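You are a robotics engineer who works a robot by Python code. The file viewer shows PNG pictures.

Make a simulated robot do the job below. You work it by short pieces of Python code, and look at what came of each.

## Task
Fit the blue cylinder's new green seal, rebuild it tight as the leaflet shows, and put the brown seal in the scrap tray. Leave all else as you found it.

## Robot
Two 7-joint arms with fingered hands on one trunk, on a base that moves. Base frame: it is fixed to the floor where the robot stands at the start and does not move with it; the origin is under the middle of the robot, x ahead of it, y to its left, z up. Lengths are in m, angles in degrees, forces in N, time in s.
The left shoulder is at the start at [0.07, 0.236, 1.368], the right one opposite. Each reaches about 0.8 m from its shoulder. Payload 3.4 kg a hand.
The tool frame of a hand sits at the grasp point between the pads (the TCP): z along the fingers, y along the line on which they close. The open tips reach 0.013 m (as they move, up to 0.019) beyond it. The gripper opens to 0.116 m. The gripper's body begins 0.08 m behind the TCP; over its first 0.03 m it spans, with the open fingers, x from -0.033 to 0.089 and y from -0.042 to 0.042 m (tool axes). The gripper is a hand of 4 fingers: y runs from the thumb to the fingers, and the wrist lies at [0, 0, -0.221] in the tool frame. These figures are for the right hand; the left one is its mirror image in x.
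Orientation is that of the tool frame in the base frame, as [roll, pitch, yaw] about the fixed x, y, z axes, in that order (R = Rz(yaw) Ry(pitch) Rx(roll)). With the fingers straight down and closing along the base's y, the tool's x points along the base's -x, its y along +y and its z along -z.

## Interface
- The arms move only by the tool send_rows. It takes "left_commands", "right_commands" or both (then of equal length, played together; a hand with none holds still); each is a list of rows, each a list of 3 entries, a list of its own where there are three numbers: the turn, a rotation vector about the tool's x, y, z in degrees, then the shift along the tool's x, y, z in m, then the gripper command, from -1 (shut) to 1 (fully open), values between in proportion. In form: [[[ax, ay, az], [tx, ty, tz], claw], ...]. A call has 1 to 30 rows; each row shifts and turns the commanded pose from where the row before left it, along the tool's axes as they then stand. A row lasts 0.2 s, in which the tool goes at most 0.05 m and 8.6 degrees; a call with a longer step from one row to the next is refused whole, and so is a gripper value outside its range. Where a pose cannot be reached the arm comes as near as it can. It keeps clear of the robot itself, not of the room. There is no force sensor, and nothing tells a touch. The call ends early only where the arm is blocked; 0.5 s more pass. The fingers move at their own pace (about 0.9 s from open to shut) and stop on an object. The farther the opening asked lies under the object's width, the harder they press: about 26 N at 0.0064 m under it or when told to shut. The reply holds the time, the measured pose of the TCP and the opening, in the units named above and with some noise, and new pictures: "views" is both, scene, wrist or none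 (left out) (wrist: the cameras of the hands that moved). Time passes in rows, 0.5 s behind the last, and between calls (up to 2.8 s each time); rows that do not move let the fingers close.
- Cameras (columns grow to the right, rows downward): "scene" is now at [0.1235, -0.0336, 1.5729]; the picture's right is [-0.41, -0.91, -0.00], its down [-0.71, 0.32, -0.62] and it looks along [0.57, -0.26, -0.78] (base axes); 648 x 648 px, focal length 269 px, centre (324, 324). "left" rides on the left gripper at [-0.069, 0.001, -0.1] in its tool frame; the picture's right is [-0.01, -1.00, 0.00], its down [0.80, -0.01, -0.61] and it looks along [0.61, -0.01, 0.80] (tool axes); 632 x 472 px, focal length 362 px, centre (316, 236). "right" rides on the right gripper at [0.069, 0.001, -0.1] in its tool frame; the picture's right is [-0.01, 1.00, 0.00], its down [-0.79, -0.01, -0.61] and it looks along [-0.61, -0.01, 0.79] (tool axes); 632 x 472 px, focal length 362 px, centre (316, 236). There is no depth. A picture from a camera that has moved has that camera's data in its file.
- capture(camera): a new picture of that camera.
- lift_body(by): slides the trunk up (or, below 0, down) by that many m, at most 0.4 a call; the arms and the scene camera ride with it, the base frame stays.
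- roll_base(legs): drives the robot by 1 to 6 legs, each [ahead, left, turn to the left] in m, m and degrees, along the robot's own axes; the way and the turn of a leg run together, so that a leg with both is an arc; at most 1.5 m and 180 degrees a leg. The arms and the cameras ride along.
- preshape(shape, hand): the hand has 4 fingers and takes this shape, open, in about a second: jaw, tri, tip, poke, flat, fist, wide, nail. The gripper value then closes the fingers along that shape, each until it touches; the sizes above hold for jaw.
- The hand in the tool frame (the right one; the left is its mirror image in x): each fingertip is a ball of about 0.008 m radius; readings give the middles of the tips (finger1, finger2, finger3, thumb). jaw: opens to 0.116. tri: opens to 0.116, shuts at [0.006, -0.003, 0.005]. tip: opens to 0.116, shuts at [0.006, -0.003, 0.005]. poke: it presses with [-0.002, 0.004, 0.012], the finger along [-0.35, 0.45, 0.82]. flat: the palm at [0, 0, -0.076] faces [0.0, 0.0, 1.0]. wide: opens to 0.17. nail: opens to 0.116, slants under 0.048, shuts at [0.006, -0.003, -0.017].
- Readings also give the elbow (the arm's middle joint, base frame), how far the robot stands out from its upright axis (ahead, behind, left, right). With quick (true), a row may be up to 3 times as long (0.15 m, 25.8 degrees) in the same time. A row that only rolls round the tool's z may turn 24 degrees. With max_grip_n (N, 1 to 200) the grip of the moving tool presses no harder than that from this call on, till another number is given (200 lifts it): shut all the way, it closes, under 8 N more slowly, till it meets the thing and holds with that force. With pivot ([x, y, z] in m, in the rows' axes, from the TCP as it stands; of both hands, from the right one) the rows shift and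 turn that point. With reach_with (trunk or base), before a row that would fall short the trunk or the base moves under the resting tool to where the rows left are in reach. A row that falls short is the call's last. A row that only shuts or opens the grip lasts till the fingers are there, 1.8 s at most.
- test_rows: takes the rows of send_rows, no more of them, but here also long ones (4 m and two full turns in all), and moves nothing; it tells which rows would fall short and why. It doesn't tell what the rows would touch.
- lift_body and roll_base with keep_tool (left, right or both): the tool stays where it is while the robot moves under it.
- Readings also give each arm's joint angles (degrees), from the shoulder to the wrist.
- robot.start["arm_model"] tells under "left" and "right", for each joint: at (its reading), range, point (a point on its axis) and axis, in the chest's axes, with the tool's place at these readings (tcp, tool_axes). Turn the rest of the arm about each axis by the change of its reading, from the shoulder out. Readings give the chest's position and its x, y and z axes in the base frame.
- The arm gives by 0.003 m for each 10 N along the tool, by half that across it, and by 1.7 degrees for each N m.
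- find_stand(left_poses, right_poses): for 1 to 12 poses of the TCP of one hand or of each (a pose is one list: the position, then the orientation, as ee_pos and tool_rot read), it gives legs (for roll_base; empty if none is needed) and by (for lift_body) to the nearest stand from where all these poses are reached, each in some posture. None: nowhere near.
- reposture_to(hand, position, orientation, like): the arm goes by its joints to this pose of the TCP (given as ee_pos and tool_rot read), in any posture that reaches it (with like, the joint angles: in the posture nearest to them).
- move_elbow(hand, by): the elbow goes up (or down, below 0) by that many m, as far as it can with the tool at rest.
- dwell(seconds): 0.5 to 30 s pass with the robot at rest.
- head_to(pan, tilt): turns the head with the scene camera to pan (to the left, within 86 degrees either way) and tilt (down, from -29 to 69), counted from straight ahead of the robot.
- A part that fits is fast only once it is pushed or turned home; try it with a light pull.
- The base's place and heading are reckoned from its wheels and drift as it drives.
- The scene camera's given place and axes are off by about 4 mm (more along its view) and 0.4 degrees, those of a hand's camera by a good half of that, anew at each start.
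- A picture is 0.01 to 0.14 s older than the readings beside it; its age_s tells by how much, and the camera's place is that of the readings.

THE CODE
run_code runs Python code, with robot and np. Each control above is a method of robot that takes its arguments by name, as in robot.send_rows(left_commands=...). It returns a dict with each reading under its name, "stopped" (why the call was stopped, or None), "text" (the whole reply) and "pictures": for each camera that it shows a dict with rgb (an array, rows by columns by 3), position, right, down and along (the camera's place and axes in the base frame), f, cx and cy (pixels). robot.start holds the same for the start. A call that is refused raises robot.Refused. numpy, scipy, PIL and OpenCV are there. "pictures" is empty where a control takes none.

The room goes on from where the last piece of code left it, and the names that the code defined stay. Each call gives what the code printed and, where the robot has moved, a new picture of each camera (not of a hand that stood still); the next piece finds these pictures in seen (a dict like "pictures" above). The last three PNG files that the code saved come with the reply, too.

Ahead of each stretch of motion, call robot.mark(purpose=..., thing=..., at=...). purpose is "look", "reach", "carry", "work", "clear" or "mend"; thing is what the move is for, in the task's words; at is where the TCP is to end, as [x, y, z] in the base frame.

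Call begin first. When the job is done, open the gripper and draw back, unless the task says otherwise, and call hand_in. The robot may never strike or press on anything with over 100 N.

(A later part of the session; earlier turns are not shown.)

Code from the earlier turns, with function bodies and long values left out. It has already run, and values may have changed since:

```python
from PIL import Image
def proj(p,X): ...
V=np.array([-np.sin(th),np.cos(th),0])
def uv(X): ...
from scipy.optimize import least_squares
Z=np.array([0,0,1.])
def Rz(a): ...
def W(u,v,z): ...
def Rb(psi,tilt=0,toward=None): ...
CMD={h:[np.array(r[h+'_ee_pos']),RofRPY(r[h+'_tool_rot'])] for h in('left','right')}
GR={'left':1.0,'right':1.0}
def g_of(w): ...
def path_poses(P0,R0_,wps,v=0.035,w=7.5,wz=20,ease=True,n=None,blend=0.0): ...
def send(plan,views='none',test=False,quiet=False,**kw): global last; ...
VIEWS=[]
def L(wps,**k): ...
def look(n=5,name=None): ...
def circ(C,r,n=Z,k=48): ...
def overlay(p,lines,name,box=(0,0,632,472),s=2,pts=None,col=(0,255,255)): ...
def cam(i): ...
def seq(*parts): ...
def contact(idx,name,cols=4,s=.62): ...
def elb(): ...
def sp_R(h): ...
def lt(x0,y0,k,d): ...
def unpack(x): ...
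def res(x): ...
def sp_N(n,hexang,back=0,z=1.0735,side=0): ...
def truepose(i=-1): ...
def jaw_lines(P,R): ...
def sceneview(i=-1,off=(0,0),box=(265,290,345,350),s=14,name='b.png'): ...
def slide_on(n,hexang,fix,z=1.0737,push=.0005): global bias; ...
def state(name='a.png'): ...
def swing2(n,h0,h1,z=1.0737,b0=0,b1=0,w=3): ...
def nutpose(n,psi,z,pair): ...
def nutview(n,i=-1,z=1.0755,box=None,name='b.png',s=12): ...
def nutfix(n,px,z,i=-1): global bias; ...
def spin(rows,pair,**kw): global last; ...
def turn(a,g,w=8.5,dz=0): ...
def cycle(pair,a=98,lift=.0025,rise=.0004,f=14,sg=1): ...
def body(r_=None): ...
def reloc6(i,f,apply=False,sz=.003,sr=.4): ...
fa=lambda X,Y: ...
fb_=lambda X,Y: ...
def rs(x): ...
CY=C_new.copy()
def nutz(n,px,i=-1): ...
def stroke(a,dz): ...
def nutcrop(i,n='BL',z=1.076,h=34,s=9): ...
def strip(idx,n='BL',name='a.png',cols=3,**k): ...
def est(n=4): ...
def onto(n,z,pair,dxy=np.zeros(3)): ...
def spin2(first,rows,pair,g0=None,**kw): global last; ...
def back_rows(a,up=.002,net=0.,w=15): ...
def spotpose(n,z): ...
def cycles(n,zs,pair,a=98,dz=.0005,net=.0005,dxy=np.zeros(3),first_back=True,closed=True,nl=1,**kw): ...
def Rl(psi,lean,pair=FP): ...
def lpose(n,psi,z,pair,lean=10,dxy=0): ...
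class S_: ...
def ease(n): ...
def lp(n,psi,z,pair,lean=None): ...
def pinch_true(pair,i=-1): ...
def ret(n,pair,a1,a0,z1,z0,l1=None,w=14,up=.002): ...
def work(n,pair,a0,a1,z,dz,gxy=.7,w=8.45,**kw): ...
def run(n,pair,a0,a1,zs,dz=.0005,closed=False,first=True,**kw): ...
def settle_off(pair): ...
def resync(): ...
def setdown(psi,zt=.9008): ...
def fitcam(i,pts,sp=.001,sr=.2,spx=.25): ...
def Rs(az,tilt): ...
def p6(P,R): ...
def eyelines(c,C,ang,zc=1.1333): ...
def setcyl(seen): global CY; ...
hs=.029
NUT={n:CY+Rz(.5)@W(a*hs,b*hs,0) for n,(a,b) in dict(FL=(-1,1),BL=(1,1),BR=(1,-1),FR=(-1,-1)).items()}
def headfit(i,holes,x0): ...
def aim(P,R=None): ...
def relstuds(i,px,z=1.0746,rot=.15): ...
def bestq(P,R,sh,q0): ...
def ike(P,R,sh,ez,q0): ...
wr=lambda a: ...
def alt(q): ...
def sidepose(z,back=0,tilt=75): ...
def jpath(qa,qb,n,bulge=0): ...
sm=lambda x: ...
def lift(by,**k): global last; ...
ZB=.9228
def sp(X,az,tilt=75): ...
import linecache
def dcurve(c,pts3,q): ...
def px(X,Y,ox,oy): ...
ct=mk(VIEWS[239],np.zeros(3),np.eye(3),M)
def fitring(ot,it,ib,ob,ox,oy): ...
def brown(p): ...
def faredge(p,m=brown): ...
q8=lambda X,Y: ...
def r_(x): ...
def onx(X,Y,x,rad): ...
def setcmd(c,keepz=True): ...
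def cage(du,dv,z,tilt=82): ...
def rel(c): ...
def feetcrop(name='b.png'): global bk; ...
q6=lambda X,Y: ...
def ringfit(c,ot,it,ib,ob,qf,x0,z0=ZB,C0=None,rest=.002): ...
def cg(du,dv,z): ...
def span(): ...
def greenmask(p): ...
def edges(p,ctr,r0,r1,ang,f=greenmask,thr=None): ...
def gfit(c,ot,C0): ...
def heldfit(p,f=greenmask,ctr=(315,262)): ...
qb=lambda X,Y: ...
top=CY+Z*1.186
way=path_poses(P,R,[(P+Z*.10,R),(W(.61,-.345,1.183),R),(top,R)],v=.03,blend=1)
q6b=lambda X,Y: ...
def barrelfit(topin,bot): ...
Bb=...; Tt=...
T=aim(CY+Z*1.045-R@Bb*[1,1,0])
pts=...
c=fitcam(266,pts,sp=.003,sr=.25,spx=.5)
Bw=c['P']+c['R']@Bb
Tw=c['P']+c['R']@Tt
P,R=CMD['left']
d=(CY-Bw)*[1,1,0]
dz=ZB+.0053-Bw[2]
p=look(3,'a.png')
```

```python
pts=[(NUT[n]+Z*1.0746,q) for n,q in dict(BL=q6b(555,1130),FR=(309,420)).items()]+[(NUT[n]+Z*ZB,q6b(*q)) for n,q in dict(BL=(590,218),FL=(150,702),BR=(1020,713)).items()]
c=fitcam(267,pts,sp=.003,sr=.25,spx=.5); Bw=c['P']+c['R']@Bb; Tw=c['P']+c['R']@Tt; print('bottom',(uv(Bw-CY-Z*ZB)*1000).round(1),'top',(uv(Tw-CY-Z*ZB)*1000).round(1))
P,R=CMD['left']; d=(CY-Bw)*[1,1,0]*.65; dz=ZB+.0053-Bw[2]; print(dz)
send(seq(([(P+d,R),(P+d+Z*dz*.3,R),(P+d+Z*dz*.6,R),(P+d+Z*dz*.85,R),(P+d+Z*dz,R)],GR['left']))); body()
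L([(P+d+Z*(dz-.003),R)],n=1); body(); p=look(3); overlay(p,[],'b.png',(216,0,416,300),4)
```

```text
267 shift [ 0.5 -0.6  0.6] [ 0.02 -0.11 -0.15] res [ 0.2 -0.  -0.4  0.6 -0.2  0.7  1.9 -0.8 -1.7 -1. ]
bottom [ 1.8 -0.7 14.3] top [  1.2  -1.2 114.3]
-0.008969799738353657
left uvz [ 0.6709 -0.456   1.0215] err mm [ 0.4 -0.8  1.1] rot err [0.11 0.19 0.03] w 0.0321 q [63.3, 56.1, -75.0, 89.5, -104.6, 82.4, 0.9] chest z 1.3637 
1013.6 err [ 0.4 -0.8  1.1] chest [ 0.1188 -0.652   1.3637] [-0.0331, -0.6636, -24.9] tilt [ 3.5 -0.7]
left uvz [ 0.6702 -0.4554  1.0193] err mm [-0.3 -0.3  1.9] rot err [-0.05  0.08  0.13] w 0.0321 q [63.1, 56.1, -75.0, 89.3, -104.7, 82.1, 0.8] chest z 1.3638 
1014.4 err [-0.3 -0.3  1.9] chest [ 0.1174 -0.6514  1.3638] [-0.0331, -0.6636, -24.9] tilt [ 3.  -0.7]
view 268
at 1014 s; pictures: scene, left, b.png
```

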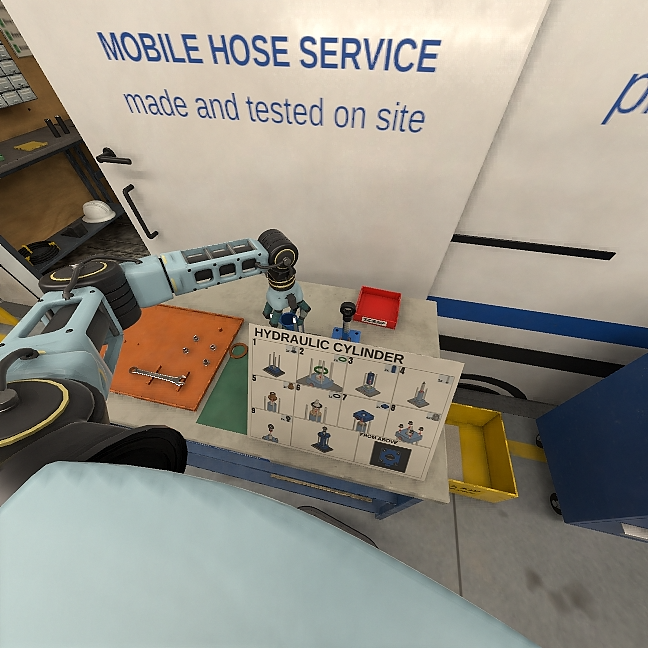

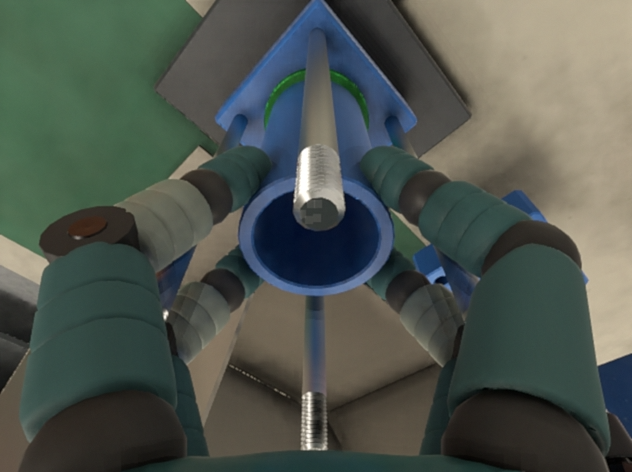

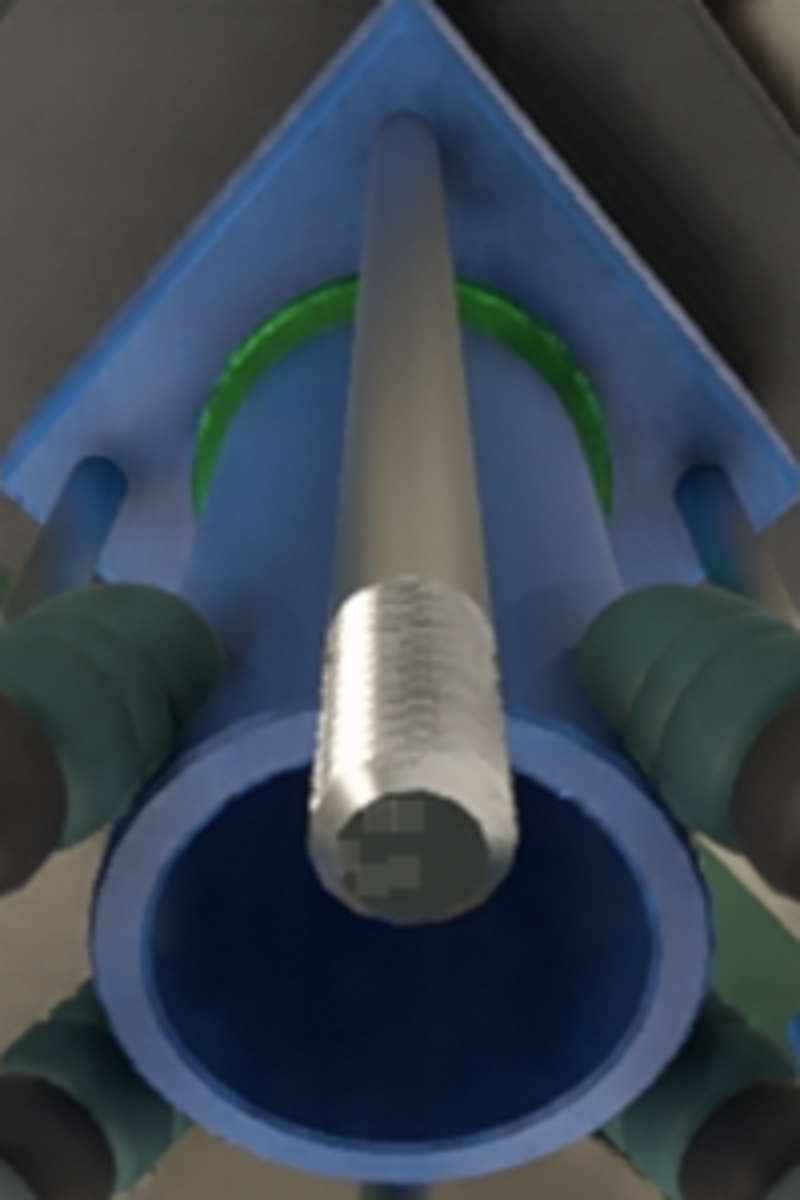

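```python
P,R=CMD['left']
robot.mark(purpose='work',thing='barrel',at=[float(x) for x in P-Z*.003])
L([(P-Z*.003,R)],n=1); body()
robot.mark(purpose='clear',thing='barrel',at=[float(x) for x in CY+Z*1.108])
send(seq(([(P+Z*.001,R)],GR['left']),([(P+Z*.001,R)],g_of(.05)),(path_poses(P+Z*.001,R,[(P+Z*.092,R)],v=.02),g_of(.05)))); p=look(3,'a.png'); body()
i=len(VIEWS)-1; p['load']=20; c=cam(i)
ls=[proj(c,circ(CY+Z*1.028,r)) for r in(.0245,.02)]+[proj(c,circ(NUT[n]+Z*1.0746,.003)) for n in NUT]
Image.fromarray(np.hstack([overlay(p,ls,None,(216,0,416,280),4),overlay(VIEWS[227],[],None,(216,0,416,280),4)])).save('b.png')
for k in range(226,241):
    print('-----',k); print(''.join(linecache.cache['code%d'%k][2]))
```

```text
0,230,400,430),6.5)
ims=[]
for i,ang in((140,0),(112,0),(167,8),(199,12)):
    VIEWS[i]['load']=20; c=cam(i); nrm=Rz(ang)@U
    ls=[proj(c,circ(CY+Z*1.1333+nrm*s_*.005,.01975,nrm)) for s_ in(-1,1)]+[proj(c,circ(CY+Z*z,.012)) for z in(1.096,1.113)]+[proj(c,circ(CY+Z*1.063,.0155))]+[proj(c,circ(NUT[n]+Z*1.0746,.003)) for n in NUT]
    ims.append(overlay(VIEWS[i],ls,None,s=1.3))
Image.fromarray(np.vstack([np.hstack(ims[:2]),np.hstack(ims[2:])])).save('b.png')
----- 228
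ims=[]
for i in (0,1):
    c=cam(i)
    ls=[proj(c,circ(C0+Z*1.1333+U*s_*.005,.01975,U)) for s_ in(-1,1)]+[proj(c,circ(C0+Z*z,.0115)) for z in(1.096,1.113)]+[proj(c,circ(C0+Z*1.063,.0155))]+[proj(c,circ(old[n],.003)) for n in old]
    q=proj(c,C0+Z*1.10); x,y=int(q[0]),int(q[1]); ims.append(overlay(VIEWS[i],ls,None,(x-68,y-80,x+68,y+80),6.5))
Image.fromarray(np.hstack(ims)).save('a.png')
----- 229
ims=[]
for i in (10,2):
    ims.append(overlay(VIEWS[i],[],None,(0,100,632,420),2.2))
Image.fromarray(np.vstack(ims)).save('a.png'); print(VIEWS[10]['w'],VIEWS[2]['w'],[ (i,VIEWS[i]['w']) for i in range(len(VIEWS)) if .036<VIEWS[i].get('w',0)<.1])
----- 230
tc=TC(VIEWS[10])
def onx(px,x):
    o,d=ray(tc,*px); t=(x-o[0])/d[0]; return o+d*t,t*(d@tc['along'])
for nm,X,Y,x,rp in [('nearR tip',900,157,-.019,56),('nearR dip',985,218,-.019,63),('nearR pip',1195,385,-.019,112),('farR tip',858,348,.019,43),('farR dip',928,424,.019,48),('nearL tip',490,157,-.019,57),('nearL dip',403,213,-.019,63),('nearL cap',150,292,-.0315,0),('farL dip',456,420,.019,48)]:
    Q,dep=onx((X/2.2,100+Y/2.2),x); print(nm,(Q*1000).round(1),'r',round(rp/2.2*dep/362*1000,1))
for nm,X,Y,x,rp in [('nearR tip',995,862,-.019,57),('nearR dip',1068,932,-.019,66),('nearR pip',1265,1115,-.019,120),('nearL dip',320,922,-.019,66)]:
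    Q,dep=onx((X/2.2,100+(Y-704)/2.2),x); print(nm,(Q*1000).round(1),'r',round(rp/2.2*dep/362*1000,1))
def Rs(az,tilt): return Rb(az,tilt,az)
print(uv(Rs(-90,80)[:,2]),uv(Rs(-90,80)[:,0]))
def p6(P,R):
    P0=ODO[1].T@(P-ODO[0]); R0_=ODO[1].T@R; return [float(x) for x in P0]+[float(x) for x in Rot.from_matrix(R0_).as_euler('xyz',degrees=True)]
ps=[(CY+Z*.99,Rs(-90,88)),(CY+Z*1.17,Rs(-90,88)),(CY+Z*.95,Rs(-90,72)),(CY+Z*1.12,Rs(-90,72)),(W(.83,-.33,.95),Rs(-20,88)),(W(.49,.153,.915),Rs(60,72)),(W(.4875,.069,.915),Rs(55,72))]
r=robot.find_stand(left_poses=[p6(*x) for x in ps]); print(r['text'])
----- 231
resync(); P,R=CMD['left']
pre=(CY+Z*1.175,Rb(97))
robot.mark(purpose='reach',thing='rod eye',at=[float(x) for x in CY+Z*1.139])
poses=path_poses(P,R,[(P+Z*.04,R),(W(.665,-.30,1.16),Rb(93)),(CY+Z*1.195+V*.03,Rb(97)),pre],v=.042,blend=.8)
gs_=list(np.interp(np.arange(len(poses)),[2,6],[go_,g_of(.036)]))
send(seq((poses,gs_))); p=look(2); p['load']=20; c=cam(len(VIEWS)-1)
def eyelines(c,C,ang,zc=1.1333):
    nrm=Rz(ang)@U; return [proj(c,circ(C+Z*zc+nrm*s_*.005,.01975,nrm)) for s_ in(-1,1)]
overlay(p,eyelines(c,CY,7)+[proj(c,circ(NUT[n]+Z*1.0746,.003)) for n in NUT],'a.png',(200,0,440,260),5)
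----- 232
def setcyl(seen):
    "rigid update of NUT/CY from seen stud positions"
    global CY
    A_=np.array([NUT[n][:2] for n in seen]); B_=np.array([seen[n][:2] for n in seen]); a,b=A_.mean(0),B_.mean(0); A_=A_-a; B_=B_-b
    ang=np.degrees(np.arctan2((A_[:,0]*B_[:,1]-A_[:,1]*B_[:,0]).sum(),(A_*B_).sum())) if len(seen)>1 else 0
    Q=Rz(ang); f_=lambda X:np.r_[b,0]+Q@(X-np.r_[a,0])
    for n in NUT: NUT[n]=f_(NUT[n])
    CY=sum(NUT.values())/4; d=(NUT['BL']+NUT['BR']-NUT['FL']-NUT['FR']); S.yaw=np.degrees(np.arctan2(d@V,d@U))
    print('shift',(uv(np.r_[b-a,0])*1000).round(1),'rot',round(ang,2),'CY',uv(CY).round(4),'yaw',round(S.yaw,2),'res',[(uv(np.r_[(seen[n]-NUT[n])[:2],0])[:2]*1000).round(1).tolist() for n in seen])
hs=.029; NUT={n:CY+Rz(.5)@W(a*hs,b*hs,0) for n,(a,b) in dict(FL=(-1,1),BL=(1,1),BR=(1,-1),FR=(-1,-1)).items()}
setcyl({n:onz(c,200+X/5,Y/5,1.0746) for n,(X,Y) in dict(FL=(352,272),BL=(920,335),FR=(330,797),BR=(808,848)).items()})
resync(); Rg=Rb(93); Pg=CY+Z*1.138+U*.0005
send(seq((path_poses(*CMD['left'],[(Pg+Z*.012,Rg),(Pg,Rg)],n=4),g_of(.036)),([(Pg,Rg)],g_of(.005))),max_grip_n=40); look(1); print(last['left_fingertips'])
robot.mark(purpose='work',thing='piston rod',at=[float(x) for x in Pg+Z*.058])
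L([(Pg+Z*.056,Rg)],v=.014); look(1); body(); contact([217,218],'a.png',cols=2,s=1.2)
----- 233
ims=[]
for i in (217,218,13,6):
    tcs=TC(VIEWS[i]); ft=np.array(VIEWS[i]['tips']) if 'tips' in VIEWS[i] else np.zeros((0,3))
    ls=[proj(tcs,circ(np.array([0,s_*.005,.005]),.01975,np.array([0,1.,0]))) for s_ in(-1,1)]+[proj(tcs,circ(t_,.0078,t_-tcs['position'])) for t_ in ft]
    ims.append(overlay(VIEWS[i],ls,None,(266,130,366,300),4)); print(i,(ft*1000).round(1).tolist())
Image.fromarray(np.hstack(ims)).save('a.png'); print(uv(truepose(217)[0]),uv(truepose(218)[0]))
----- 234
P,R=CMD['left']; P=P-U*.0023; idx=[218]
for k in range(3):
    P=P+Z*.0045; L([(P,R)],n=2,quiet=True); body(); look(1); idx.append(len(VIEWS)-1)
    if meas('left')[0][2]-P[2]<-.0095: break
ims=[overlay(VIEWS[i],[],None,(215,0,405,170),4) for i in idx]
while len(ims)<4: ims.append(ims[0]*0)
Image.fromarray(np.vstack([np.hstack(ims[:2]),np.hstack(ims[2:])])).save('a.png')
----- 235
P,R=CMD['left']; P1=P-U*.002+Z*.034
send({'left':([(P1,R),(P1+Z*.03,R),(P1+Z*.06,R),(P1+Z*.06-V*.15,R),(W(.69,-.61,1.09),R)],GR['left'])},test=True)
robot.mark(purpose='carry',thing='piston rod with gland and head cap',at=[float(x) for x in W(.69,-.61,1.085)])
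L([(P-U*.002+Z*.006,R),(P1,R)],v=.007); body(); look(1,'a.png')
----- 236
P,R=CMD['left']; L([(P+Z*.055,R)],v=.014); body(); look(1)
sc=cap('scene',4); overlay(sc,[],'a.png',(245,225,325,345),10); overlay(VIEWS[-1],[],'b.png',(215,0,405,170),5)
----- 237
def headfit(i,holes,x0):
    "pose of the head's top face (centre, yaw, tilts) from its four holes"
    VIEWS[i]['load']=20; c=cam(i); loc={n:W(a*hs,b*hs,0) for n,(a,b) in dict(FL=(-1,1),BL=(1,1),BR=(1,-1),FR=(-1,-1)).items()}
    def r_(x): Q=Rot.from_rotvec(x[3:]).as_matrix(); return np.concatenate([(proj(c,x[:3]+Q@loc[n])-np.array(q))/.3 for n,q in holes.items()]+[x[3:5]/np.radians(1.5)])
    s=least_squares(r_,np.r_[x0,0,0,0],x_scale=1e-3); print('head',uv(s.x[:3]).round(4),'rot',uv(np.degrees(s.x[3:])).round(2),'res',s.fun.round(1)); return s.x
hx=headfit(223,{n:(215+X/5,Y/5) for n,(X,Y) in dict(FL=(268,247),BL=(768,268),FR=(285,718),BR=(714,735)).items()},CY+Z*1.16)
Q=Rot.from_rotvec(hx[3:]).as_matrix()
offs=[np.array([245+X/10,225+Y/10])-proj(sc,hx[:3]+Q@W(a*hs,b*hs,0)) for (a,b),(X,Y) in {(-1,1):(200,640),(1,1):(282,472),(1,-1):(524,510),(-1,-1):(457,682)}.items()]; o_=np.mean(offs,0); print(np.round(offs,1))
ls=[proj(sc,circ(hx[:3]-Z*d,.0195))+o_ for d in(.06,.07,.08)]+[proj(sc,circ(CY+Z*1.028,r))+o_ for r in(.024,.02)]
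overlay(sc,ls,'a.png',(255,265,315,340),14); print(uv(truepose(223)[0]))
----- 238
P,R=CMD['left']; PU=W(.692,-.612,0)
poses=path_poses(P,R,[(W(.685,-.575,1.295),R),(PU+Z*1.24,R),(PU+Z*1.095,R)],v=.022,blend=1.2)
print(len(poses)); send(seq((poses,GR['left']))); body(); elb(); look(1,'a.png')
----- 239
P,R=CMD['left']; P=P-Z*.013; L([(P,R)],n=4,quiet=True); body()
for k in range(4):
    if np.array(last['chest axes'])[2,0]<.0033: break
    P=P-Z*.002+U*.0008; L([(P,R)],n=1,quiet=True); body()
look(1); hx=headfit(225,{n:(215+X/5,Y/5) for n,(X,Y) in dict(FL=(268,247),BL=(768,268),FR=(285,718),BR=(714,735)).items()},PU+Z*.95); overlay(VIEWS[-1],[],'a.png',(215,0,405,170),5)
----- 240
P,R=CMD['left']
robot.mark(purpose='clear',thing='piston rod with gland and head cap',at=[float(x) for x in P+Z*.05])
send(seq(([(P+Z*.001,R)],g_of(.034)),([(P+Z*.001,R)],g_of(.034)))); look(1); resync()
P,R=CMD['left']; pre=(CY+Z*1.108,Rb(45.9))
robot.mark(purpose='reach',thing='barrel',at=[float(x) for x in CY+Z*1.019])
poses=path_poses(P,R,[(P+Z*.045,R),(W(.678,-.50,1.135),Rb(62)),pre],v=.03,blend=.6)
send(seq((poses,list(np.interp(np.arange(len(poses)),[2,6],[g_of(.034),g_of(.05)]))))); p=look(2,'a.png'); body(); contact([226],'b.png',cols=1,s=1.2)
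at 1019 s; pictures: scene, left, a.png, b.png
```

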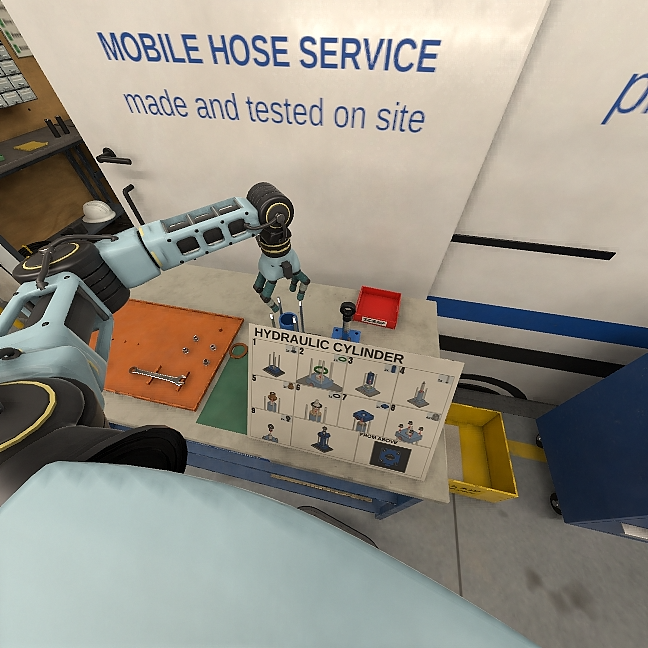

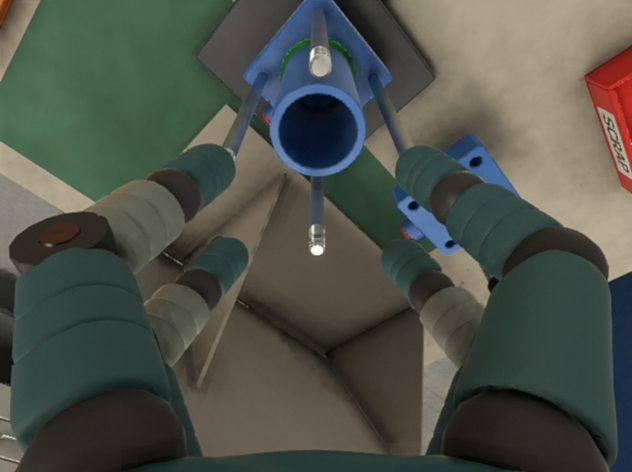

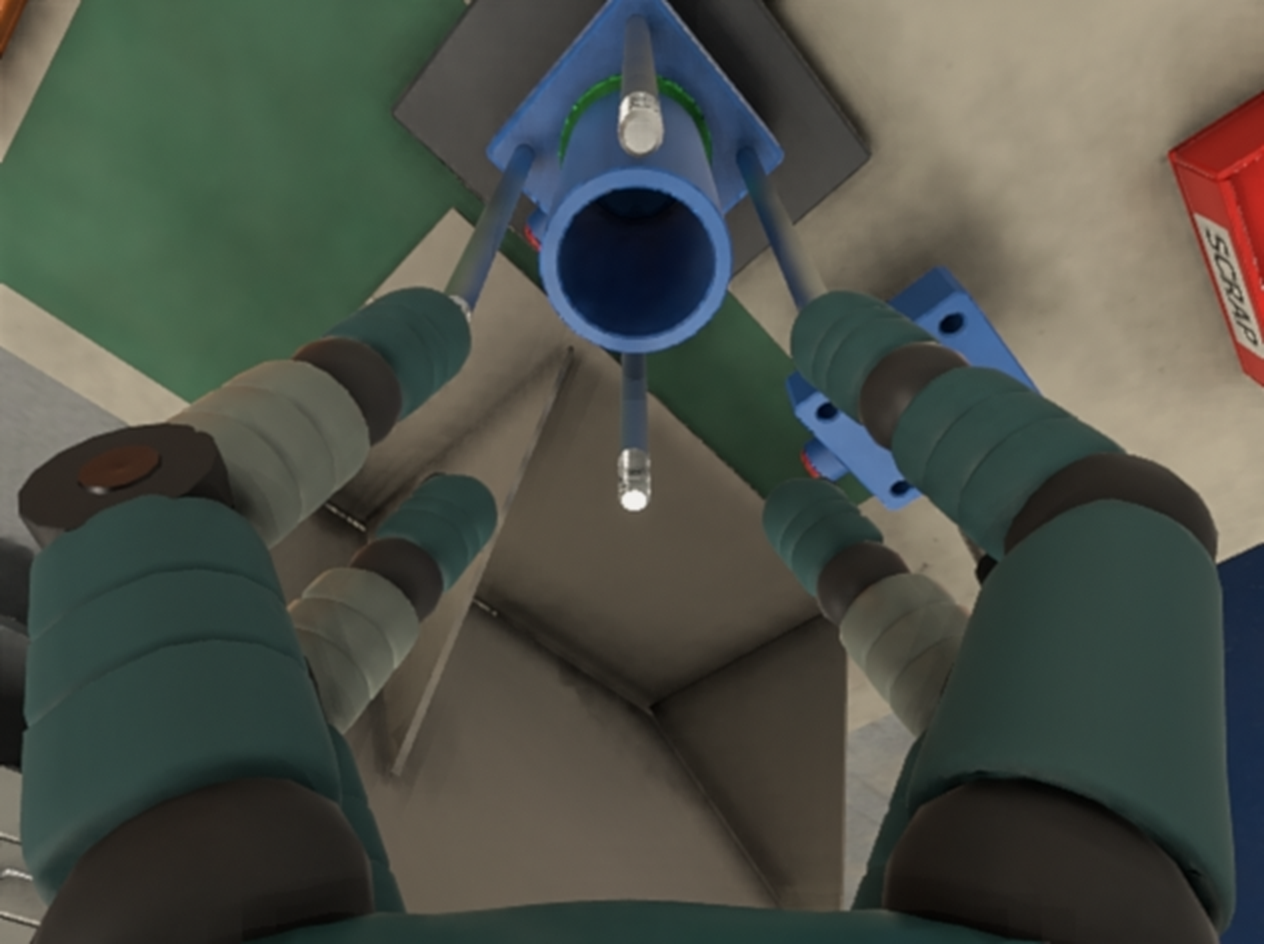

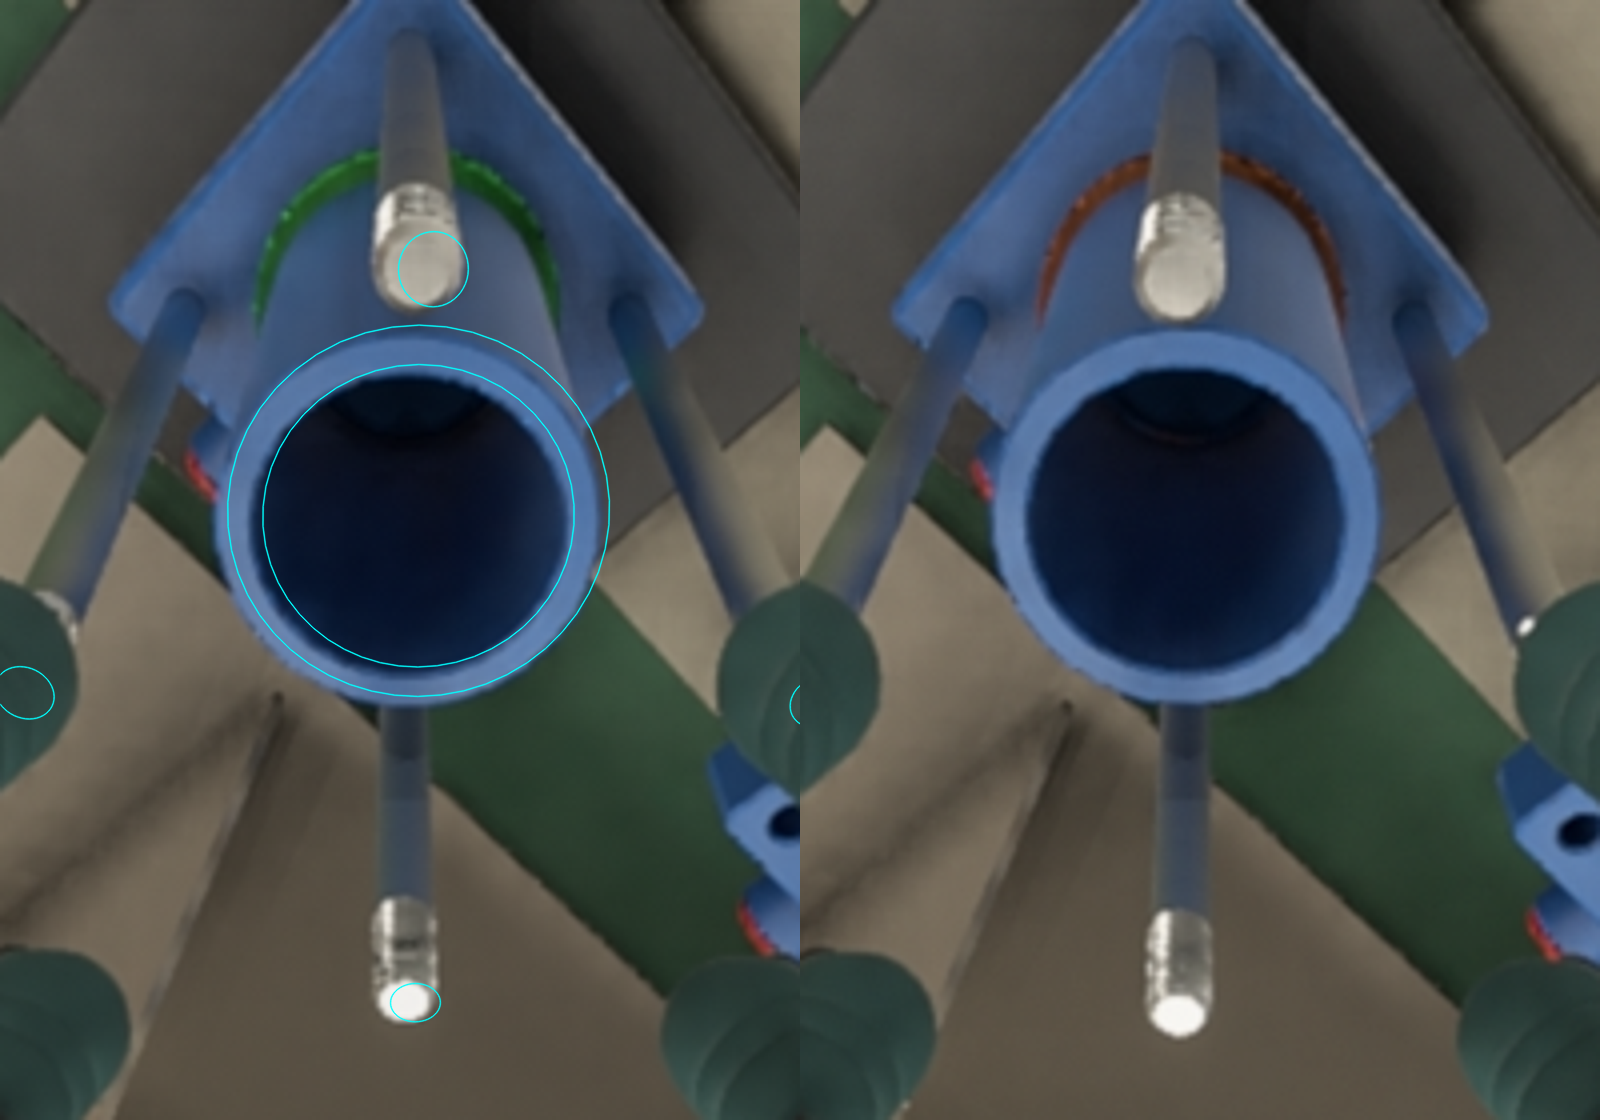

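```python
q4=lambda X,Y:np.array([216+X/4,Y/4])
for i,st,ft,inn,o in((269,dict(BL=(419,268),FR=(406,1002)),dict(BL=(408,57),FL=(183,311),BR=(630,316)),[(251,524),(566,524),(408,377),(408,672)],0),(227,dict(BL=(1181,278),FR=(1179,1015)),dict(BL=(1190,62),FL=(966,318),BR=(1414,324)),[(1025,519),(1343,519),(1184,369),(1184,669)],800)):
    f_=lambda q:q4(q[0]-o,q[1])
    c=fitcam(i,[(NUT[n]+Z*1.0746,f_(q)) for n,q in st.items()]+[(NUT[n]+Z*ZB,f_(q)) for n,q in ft.items()],sp=.003,sr=.25,spx=.4)
    s=least_squares(lambda x:[dcurve(c,circ(x,.02,Z,k=96),f_(q)) for q in inn],CY+Z*1.028,x_scale=1e-3); print((uv(s.x-CY)*1000).round(1),s.fun.round(1))
    s=least_squares(lambda x:[dcurve(c,circ(x[:3],x[3],Z,k=96),f_(q)) for q in inn]+[(x[2]-1.028)/1e-5],np.r_[CY+Z*1.028,.02],x_scale=1e-3); print((uv(s.x[:3]-CY)*1000).round(1),s.x[3])
contact([217,218,223,225,226],'a.png',cols=3,s=.9)
for i in(217,218,223,224,225,226): print(i,uv(VIEWS[i]['meas'][0]),uv(VIEWS[i]['cmd'][0]),VIEWS[i]['w'],VIEWS[i]['q'])
```

```text
269 shift [ 0.9 -0.9  0. ] [ 0.09 -0.2  -0.09] res [-0.1 -0.1  0.1  0.8  0.8 -0.4  1.7 -0.2 -2.5 -0.3]
[  -0.9   -0.8 1027.7] [-0.7 -0.6  0.6  0.7]
[  -0.8   -0.7 1028. ] 0.019967958469493875
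227 shift [-0.1 -0.2 -0.1] [ 0.   -0.2   0.02] res [-0.2 -0.2  0.1  0.9  0.8  0.4  1.6 -0.4 -2.2 -1. ]
[   0.4    0.5 1027.5] [-0.6 -0.6  0.5  0.6]
[   0.6    0.6 1028. ] 0.019940934168690676
217 [ 0.6752 -0.4535  1.1376] [ 0.6722 -0.4555  1.138 ] 0.0153 [71.7, 57.9, -67.0, 93.3, -99.0, 97.6, 48.2]
218 [ 0.6756 -0.455   1.1919] [ 0.6722 -0.4555  1.194 ] 0.0143 [77.2, 56.9, -64.3, 92.8, -96.4, 105.0, 48.8]
223 [ 0.6685 -0.4552  1.2965] [ 0.6679 -0.4555  1.2965] 0.014 [100.1, 55.5, -76.9, 88.2, -84.6, 111.4, 49.7]
224 [ 0.6927 -0.6118  1.0953] [ 0.692 -0.612  1.095] 0.014 [85.0, 32.4, -90.9, 77.3, -93.4, 85.4, 60.4]
225 [ 0.6959 -0.6093  1.0826] [ 0.6952 -0.612   1.074 ] 0.0147 [83.7, 31.1, -91.3, 74.4, -94.0, 84.2, 58.9]
226 [ 0.6962 -0.6082  1.0751] [ 0.6952 -0.612   1.075 ] 0.0349 [82.9, 31.1, -91.6, 73.8, -94.4, 83.2, 58.5]
at 1019 s; pictures: a.png
```

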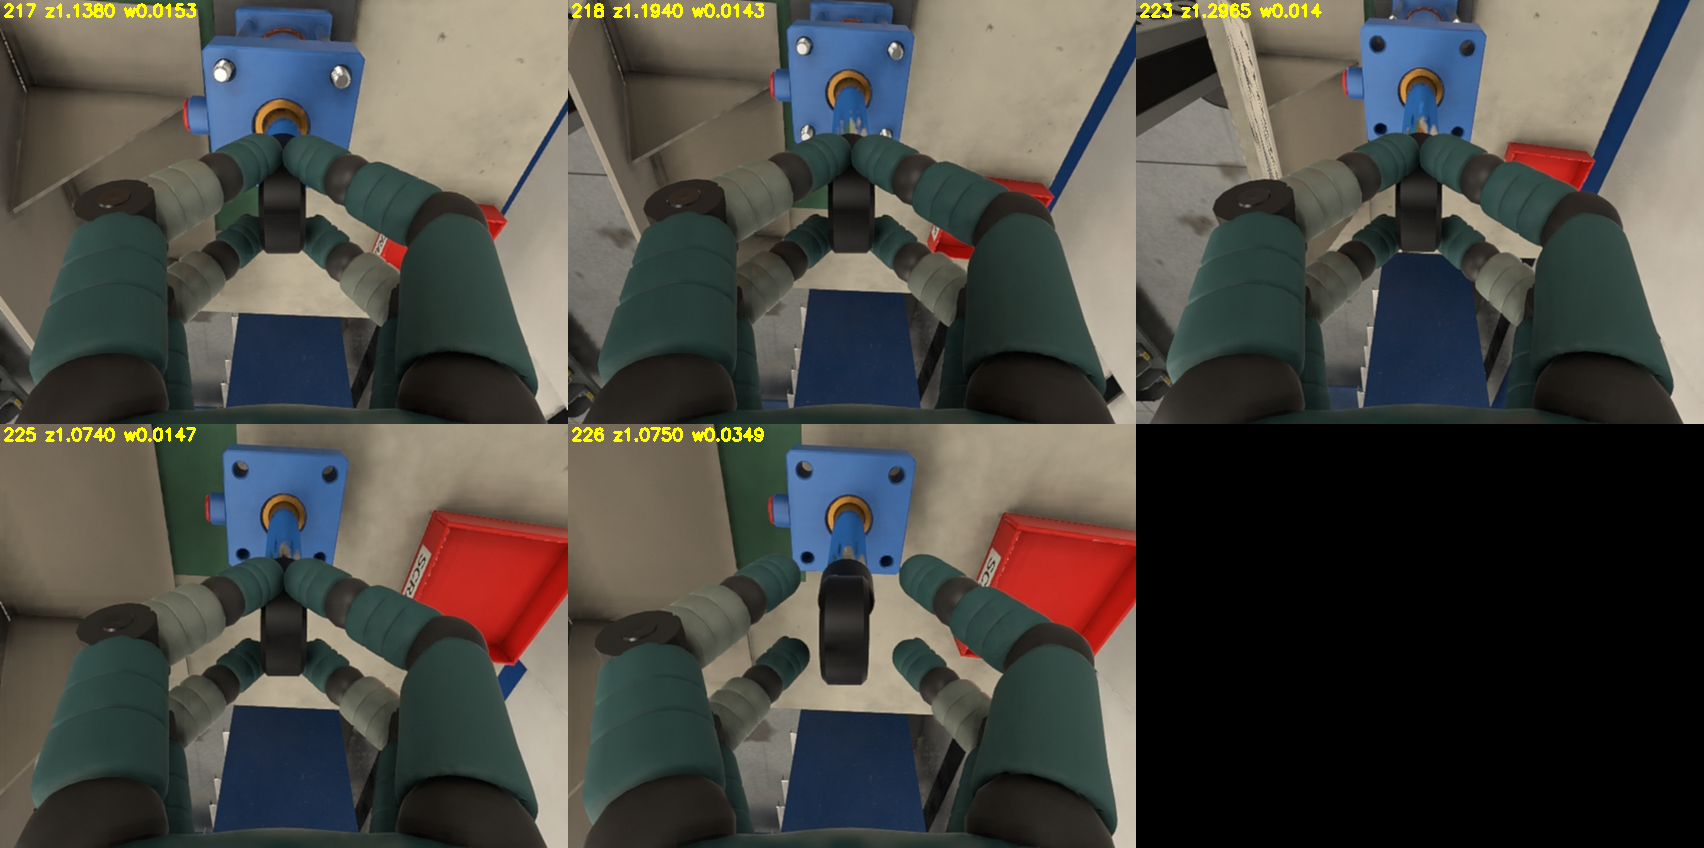

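```python
P,R=CMD['left']; PU=W(.696,-.6095,0); pre=(PU+Z*1.122,Rb(93))
robot.mark(purpose='reach',thing='piston rod with gland and head cap',at=[float(x) for x in PU+Z*1.083])
poses=path_poses(P,R,[(W(.678,-.50,1.135),Rb(66)),(PU+Z*1.137+V*.015,Rb(92)),pre],v=.028,blend=.6)
send(seq((poses,list(np.interp(np.arange(len(poses)),[1,5],[g_of(.05),g_of(.036)]))))); p=look(3); body(); elb()
i=len(VIEWS)-1; p['load']=20; c=cam(i)
overlay(p,eyelines(c,PU,2,1.078)+[proj(c,circ(PU+Z*.9498+Rz(1.3)@W(a*hs,b*hs,0),.005)) for a in(-1,1) for b in(-1,1)],'a.png',(216,0,416,230),6)
```

```text
left uvz [ 0.6965 -0.6071  1.1208] err mm [ 0.5  2.4 -1.2] rot err [-0.38  0.16  0.23] w 0.0346 q [75.8, 30.9, -72.0, 76.2, -104.3, 96.7, 58.1] chest z 1.3667 
view 270
1021.6 err [ 0.5  2.4 -1.2] chest [ 0.1175 -0.6523  1.3667] [-0.0331, -0.6636, -24.9] tilt [ 2.8 -1.5]
elbow [ 0.494 -0.375  1.31 ] wrist [ 0.697 -0.606  1.342] forearm-leaflet 0.17
at 1022 s; pictures: scene, left, a.png
```

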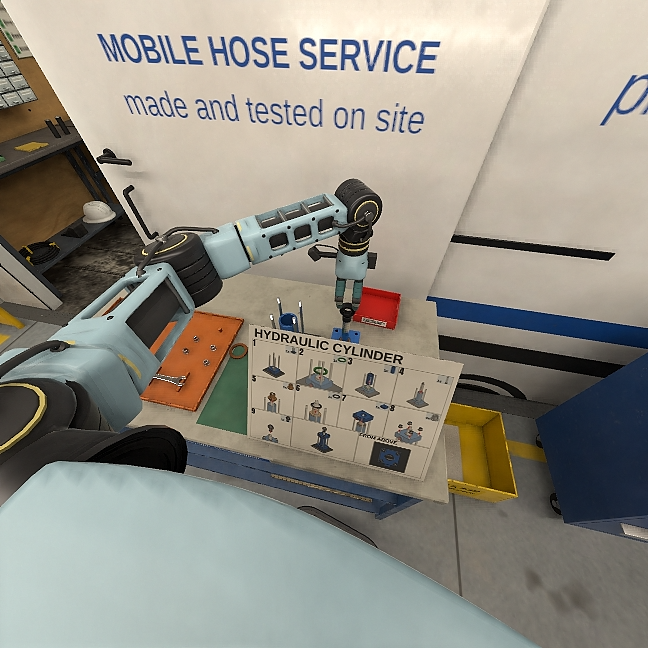

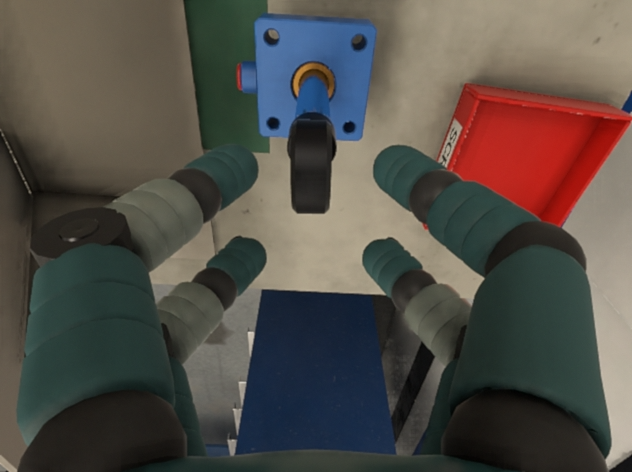

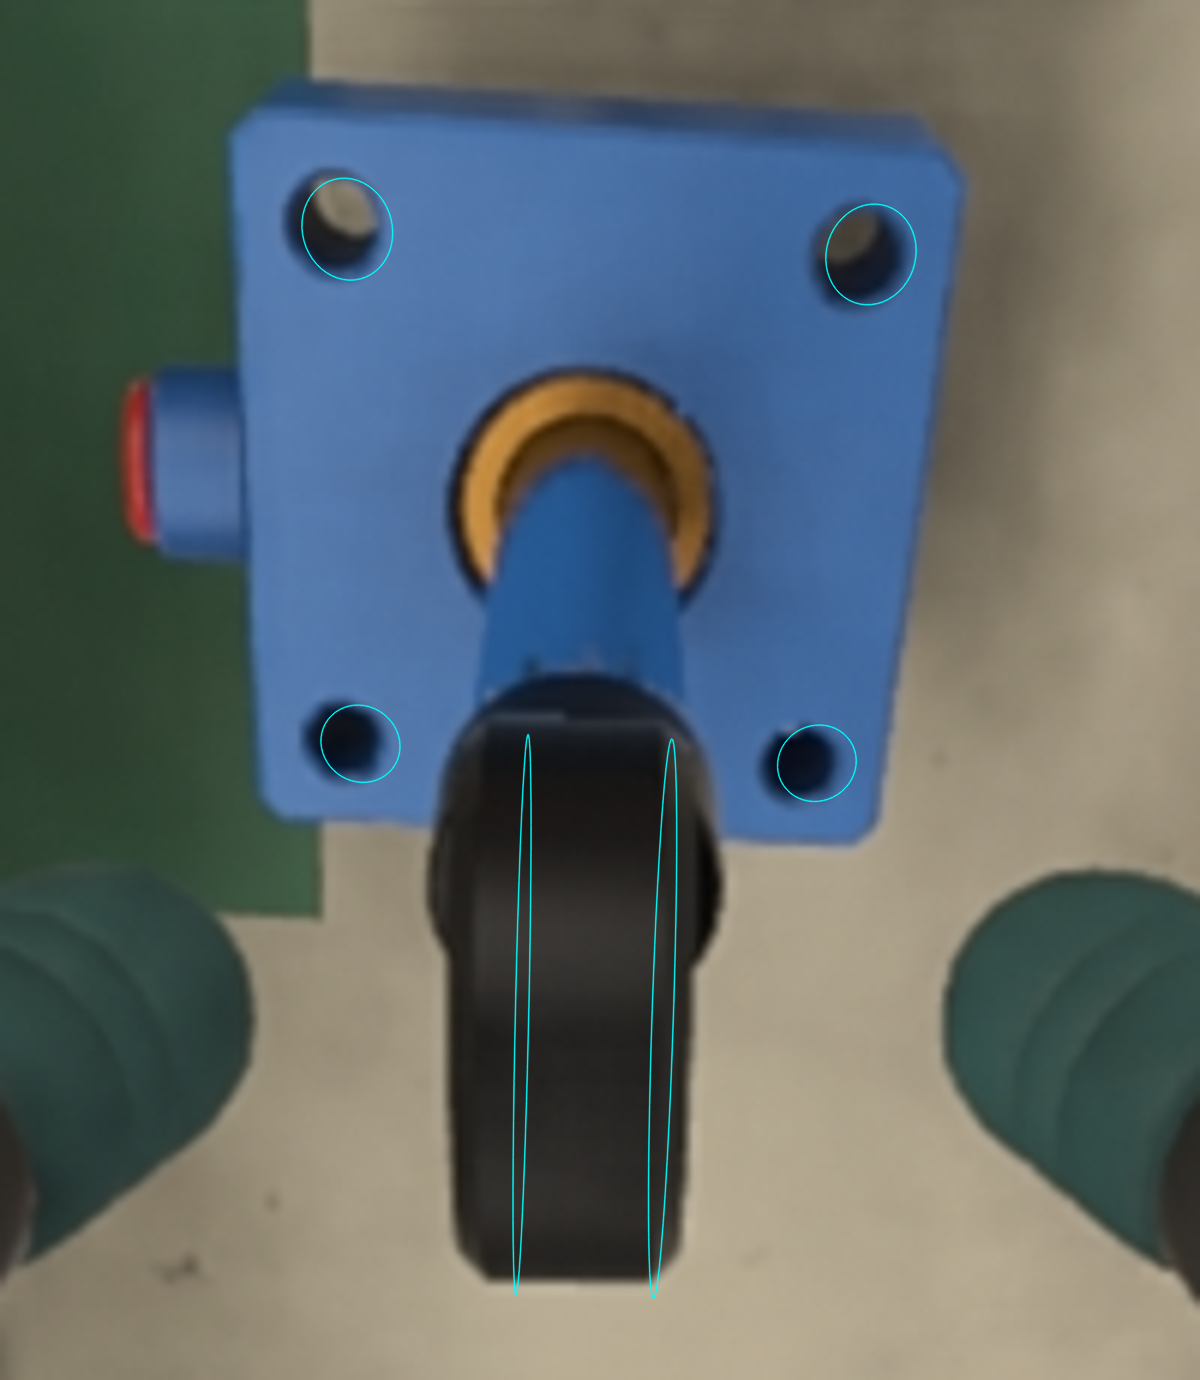

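```python
def eyefar(c,C,R): 
    n_=R[:,1]; pts=proj(c,circ(C,.01975,n_,k=200)); k=np.argmax(pts[:,1]); return pts[k],pts[np.argmin(pts[:,1])]
for dx in(0,.002,.004): print(dx,np.round(eyefar(ct,np.array([dx,0,.005]),np.eye(3)),1).tolist())
s=least_squares(lambda x:[eyefar(c,W(x[0],x[1],1.078),c['R'])[0][1]-1280/6,eyefar(c,W(x[0],x[1],1.078),c['R'])[1][1]-718/6,proj(c,W(x[0],x[1],1.078))[0]-(216+571/6)],[.696,-.6095],x_scale=1e-3); print(s.x,s.fun)
E=W(*s.x,1.078); hx=headfit(270,{n:q6b(*q) for n,q in dict(FL=(332,223),BL=(860,257),FR=(343,741),BR=(800,764)).items()},PU+Z*.95)
overlay(VIEWS[225],[],'a.png',(266,130,366,300),6)
```

```text
0 [[314.1, 272.6], [315.0, 157.0]]
0.002 [[314.1, 276.8], [314.9, 162.4]]
0.004 [[314.0, 281.0], [314.9, 167.8]]
[ 0.6944 -0.6082] [ 0.1837 -0.1465 -0.0002]
head [ 0.6942 -0.6091  0.9512] rot [0.7  0.4  0.55] res [ 0.3  0.4 -0.2 -0.4 -0.4 -0.3  0.2  0.4  0.5  0.2]
at 1022 s; pictures: a.png
```

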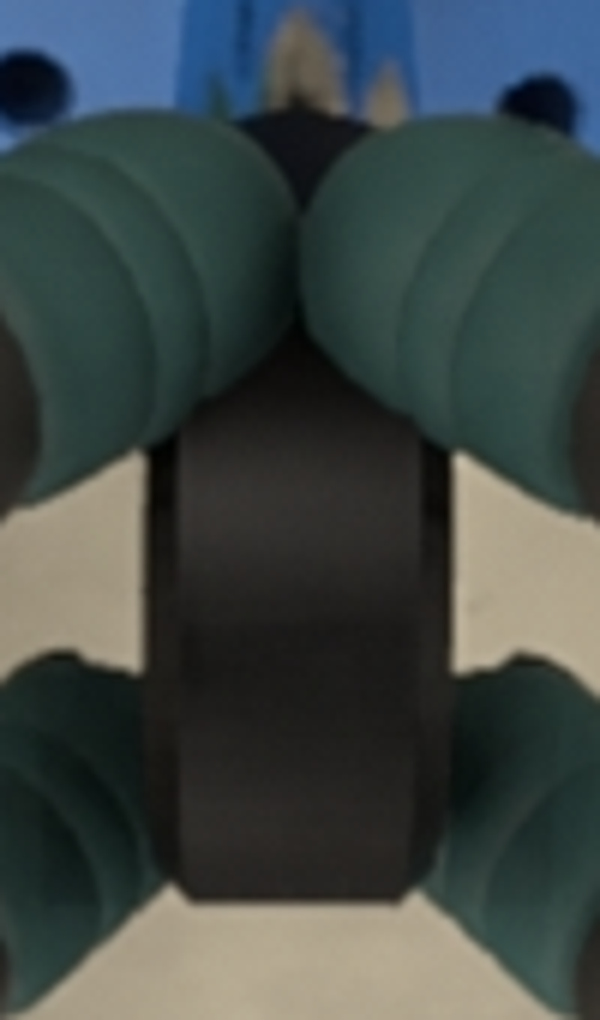

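```python
headfit(223,{n:(215+X/5,Y/5) for n,(X,Y) in dict(FL=(268,247),BL=(768,268),FR=(285,718),BR=(714,735)).items()},CY+Z*1.16)
P,R=CMD['left']; Rg=Rb(93)@c['R'].T@R; Pg=P+(E+Z*.005-c['P'])
L([(Pg+Z*.012,Rg),(Pg,Rg)],n=5); p=look(3); body(); overlay(p,[],'a.png',(256,10,376,300),5)
```

```text
head [ 0.6684 -0.4554  1.1636] rot [0.85 0.01 1.03] res [-0.2 -0.5  0.   0.1  0.7  0.4 -0.6  0.1  0.6 -0.1]
left uvz [ 0.6954 -0.6105  1.0856] err mm [1.1 0.3 1.5] rot err [-0.07 -0.07 -0.13] w 0.0346 q [72.9, 30.1, -73.9, 75.4, -106.6, 93.1, 57.8] chest z 1.3667 
view 271
1023.1 err [1.1 0.3 1.5] chest [ 0.1176 -0.6524  1.3667] [-0.0331, -0.6636, -24.9] tilt [ 2.9 -1.5]
at 1023 s; pictures: scene, left, a.png
```

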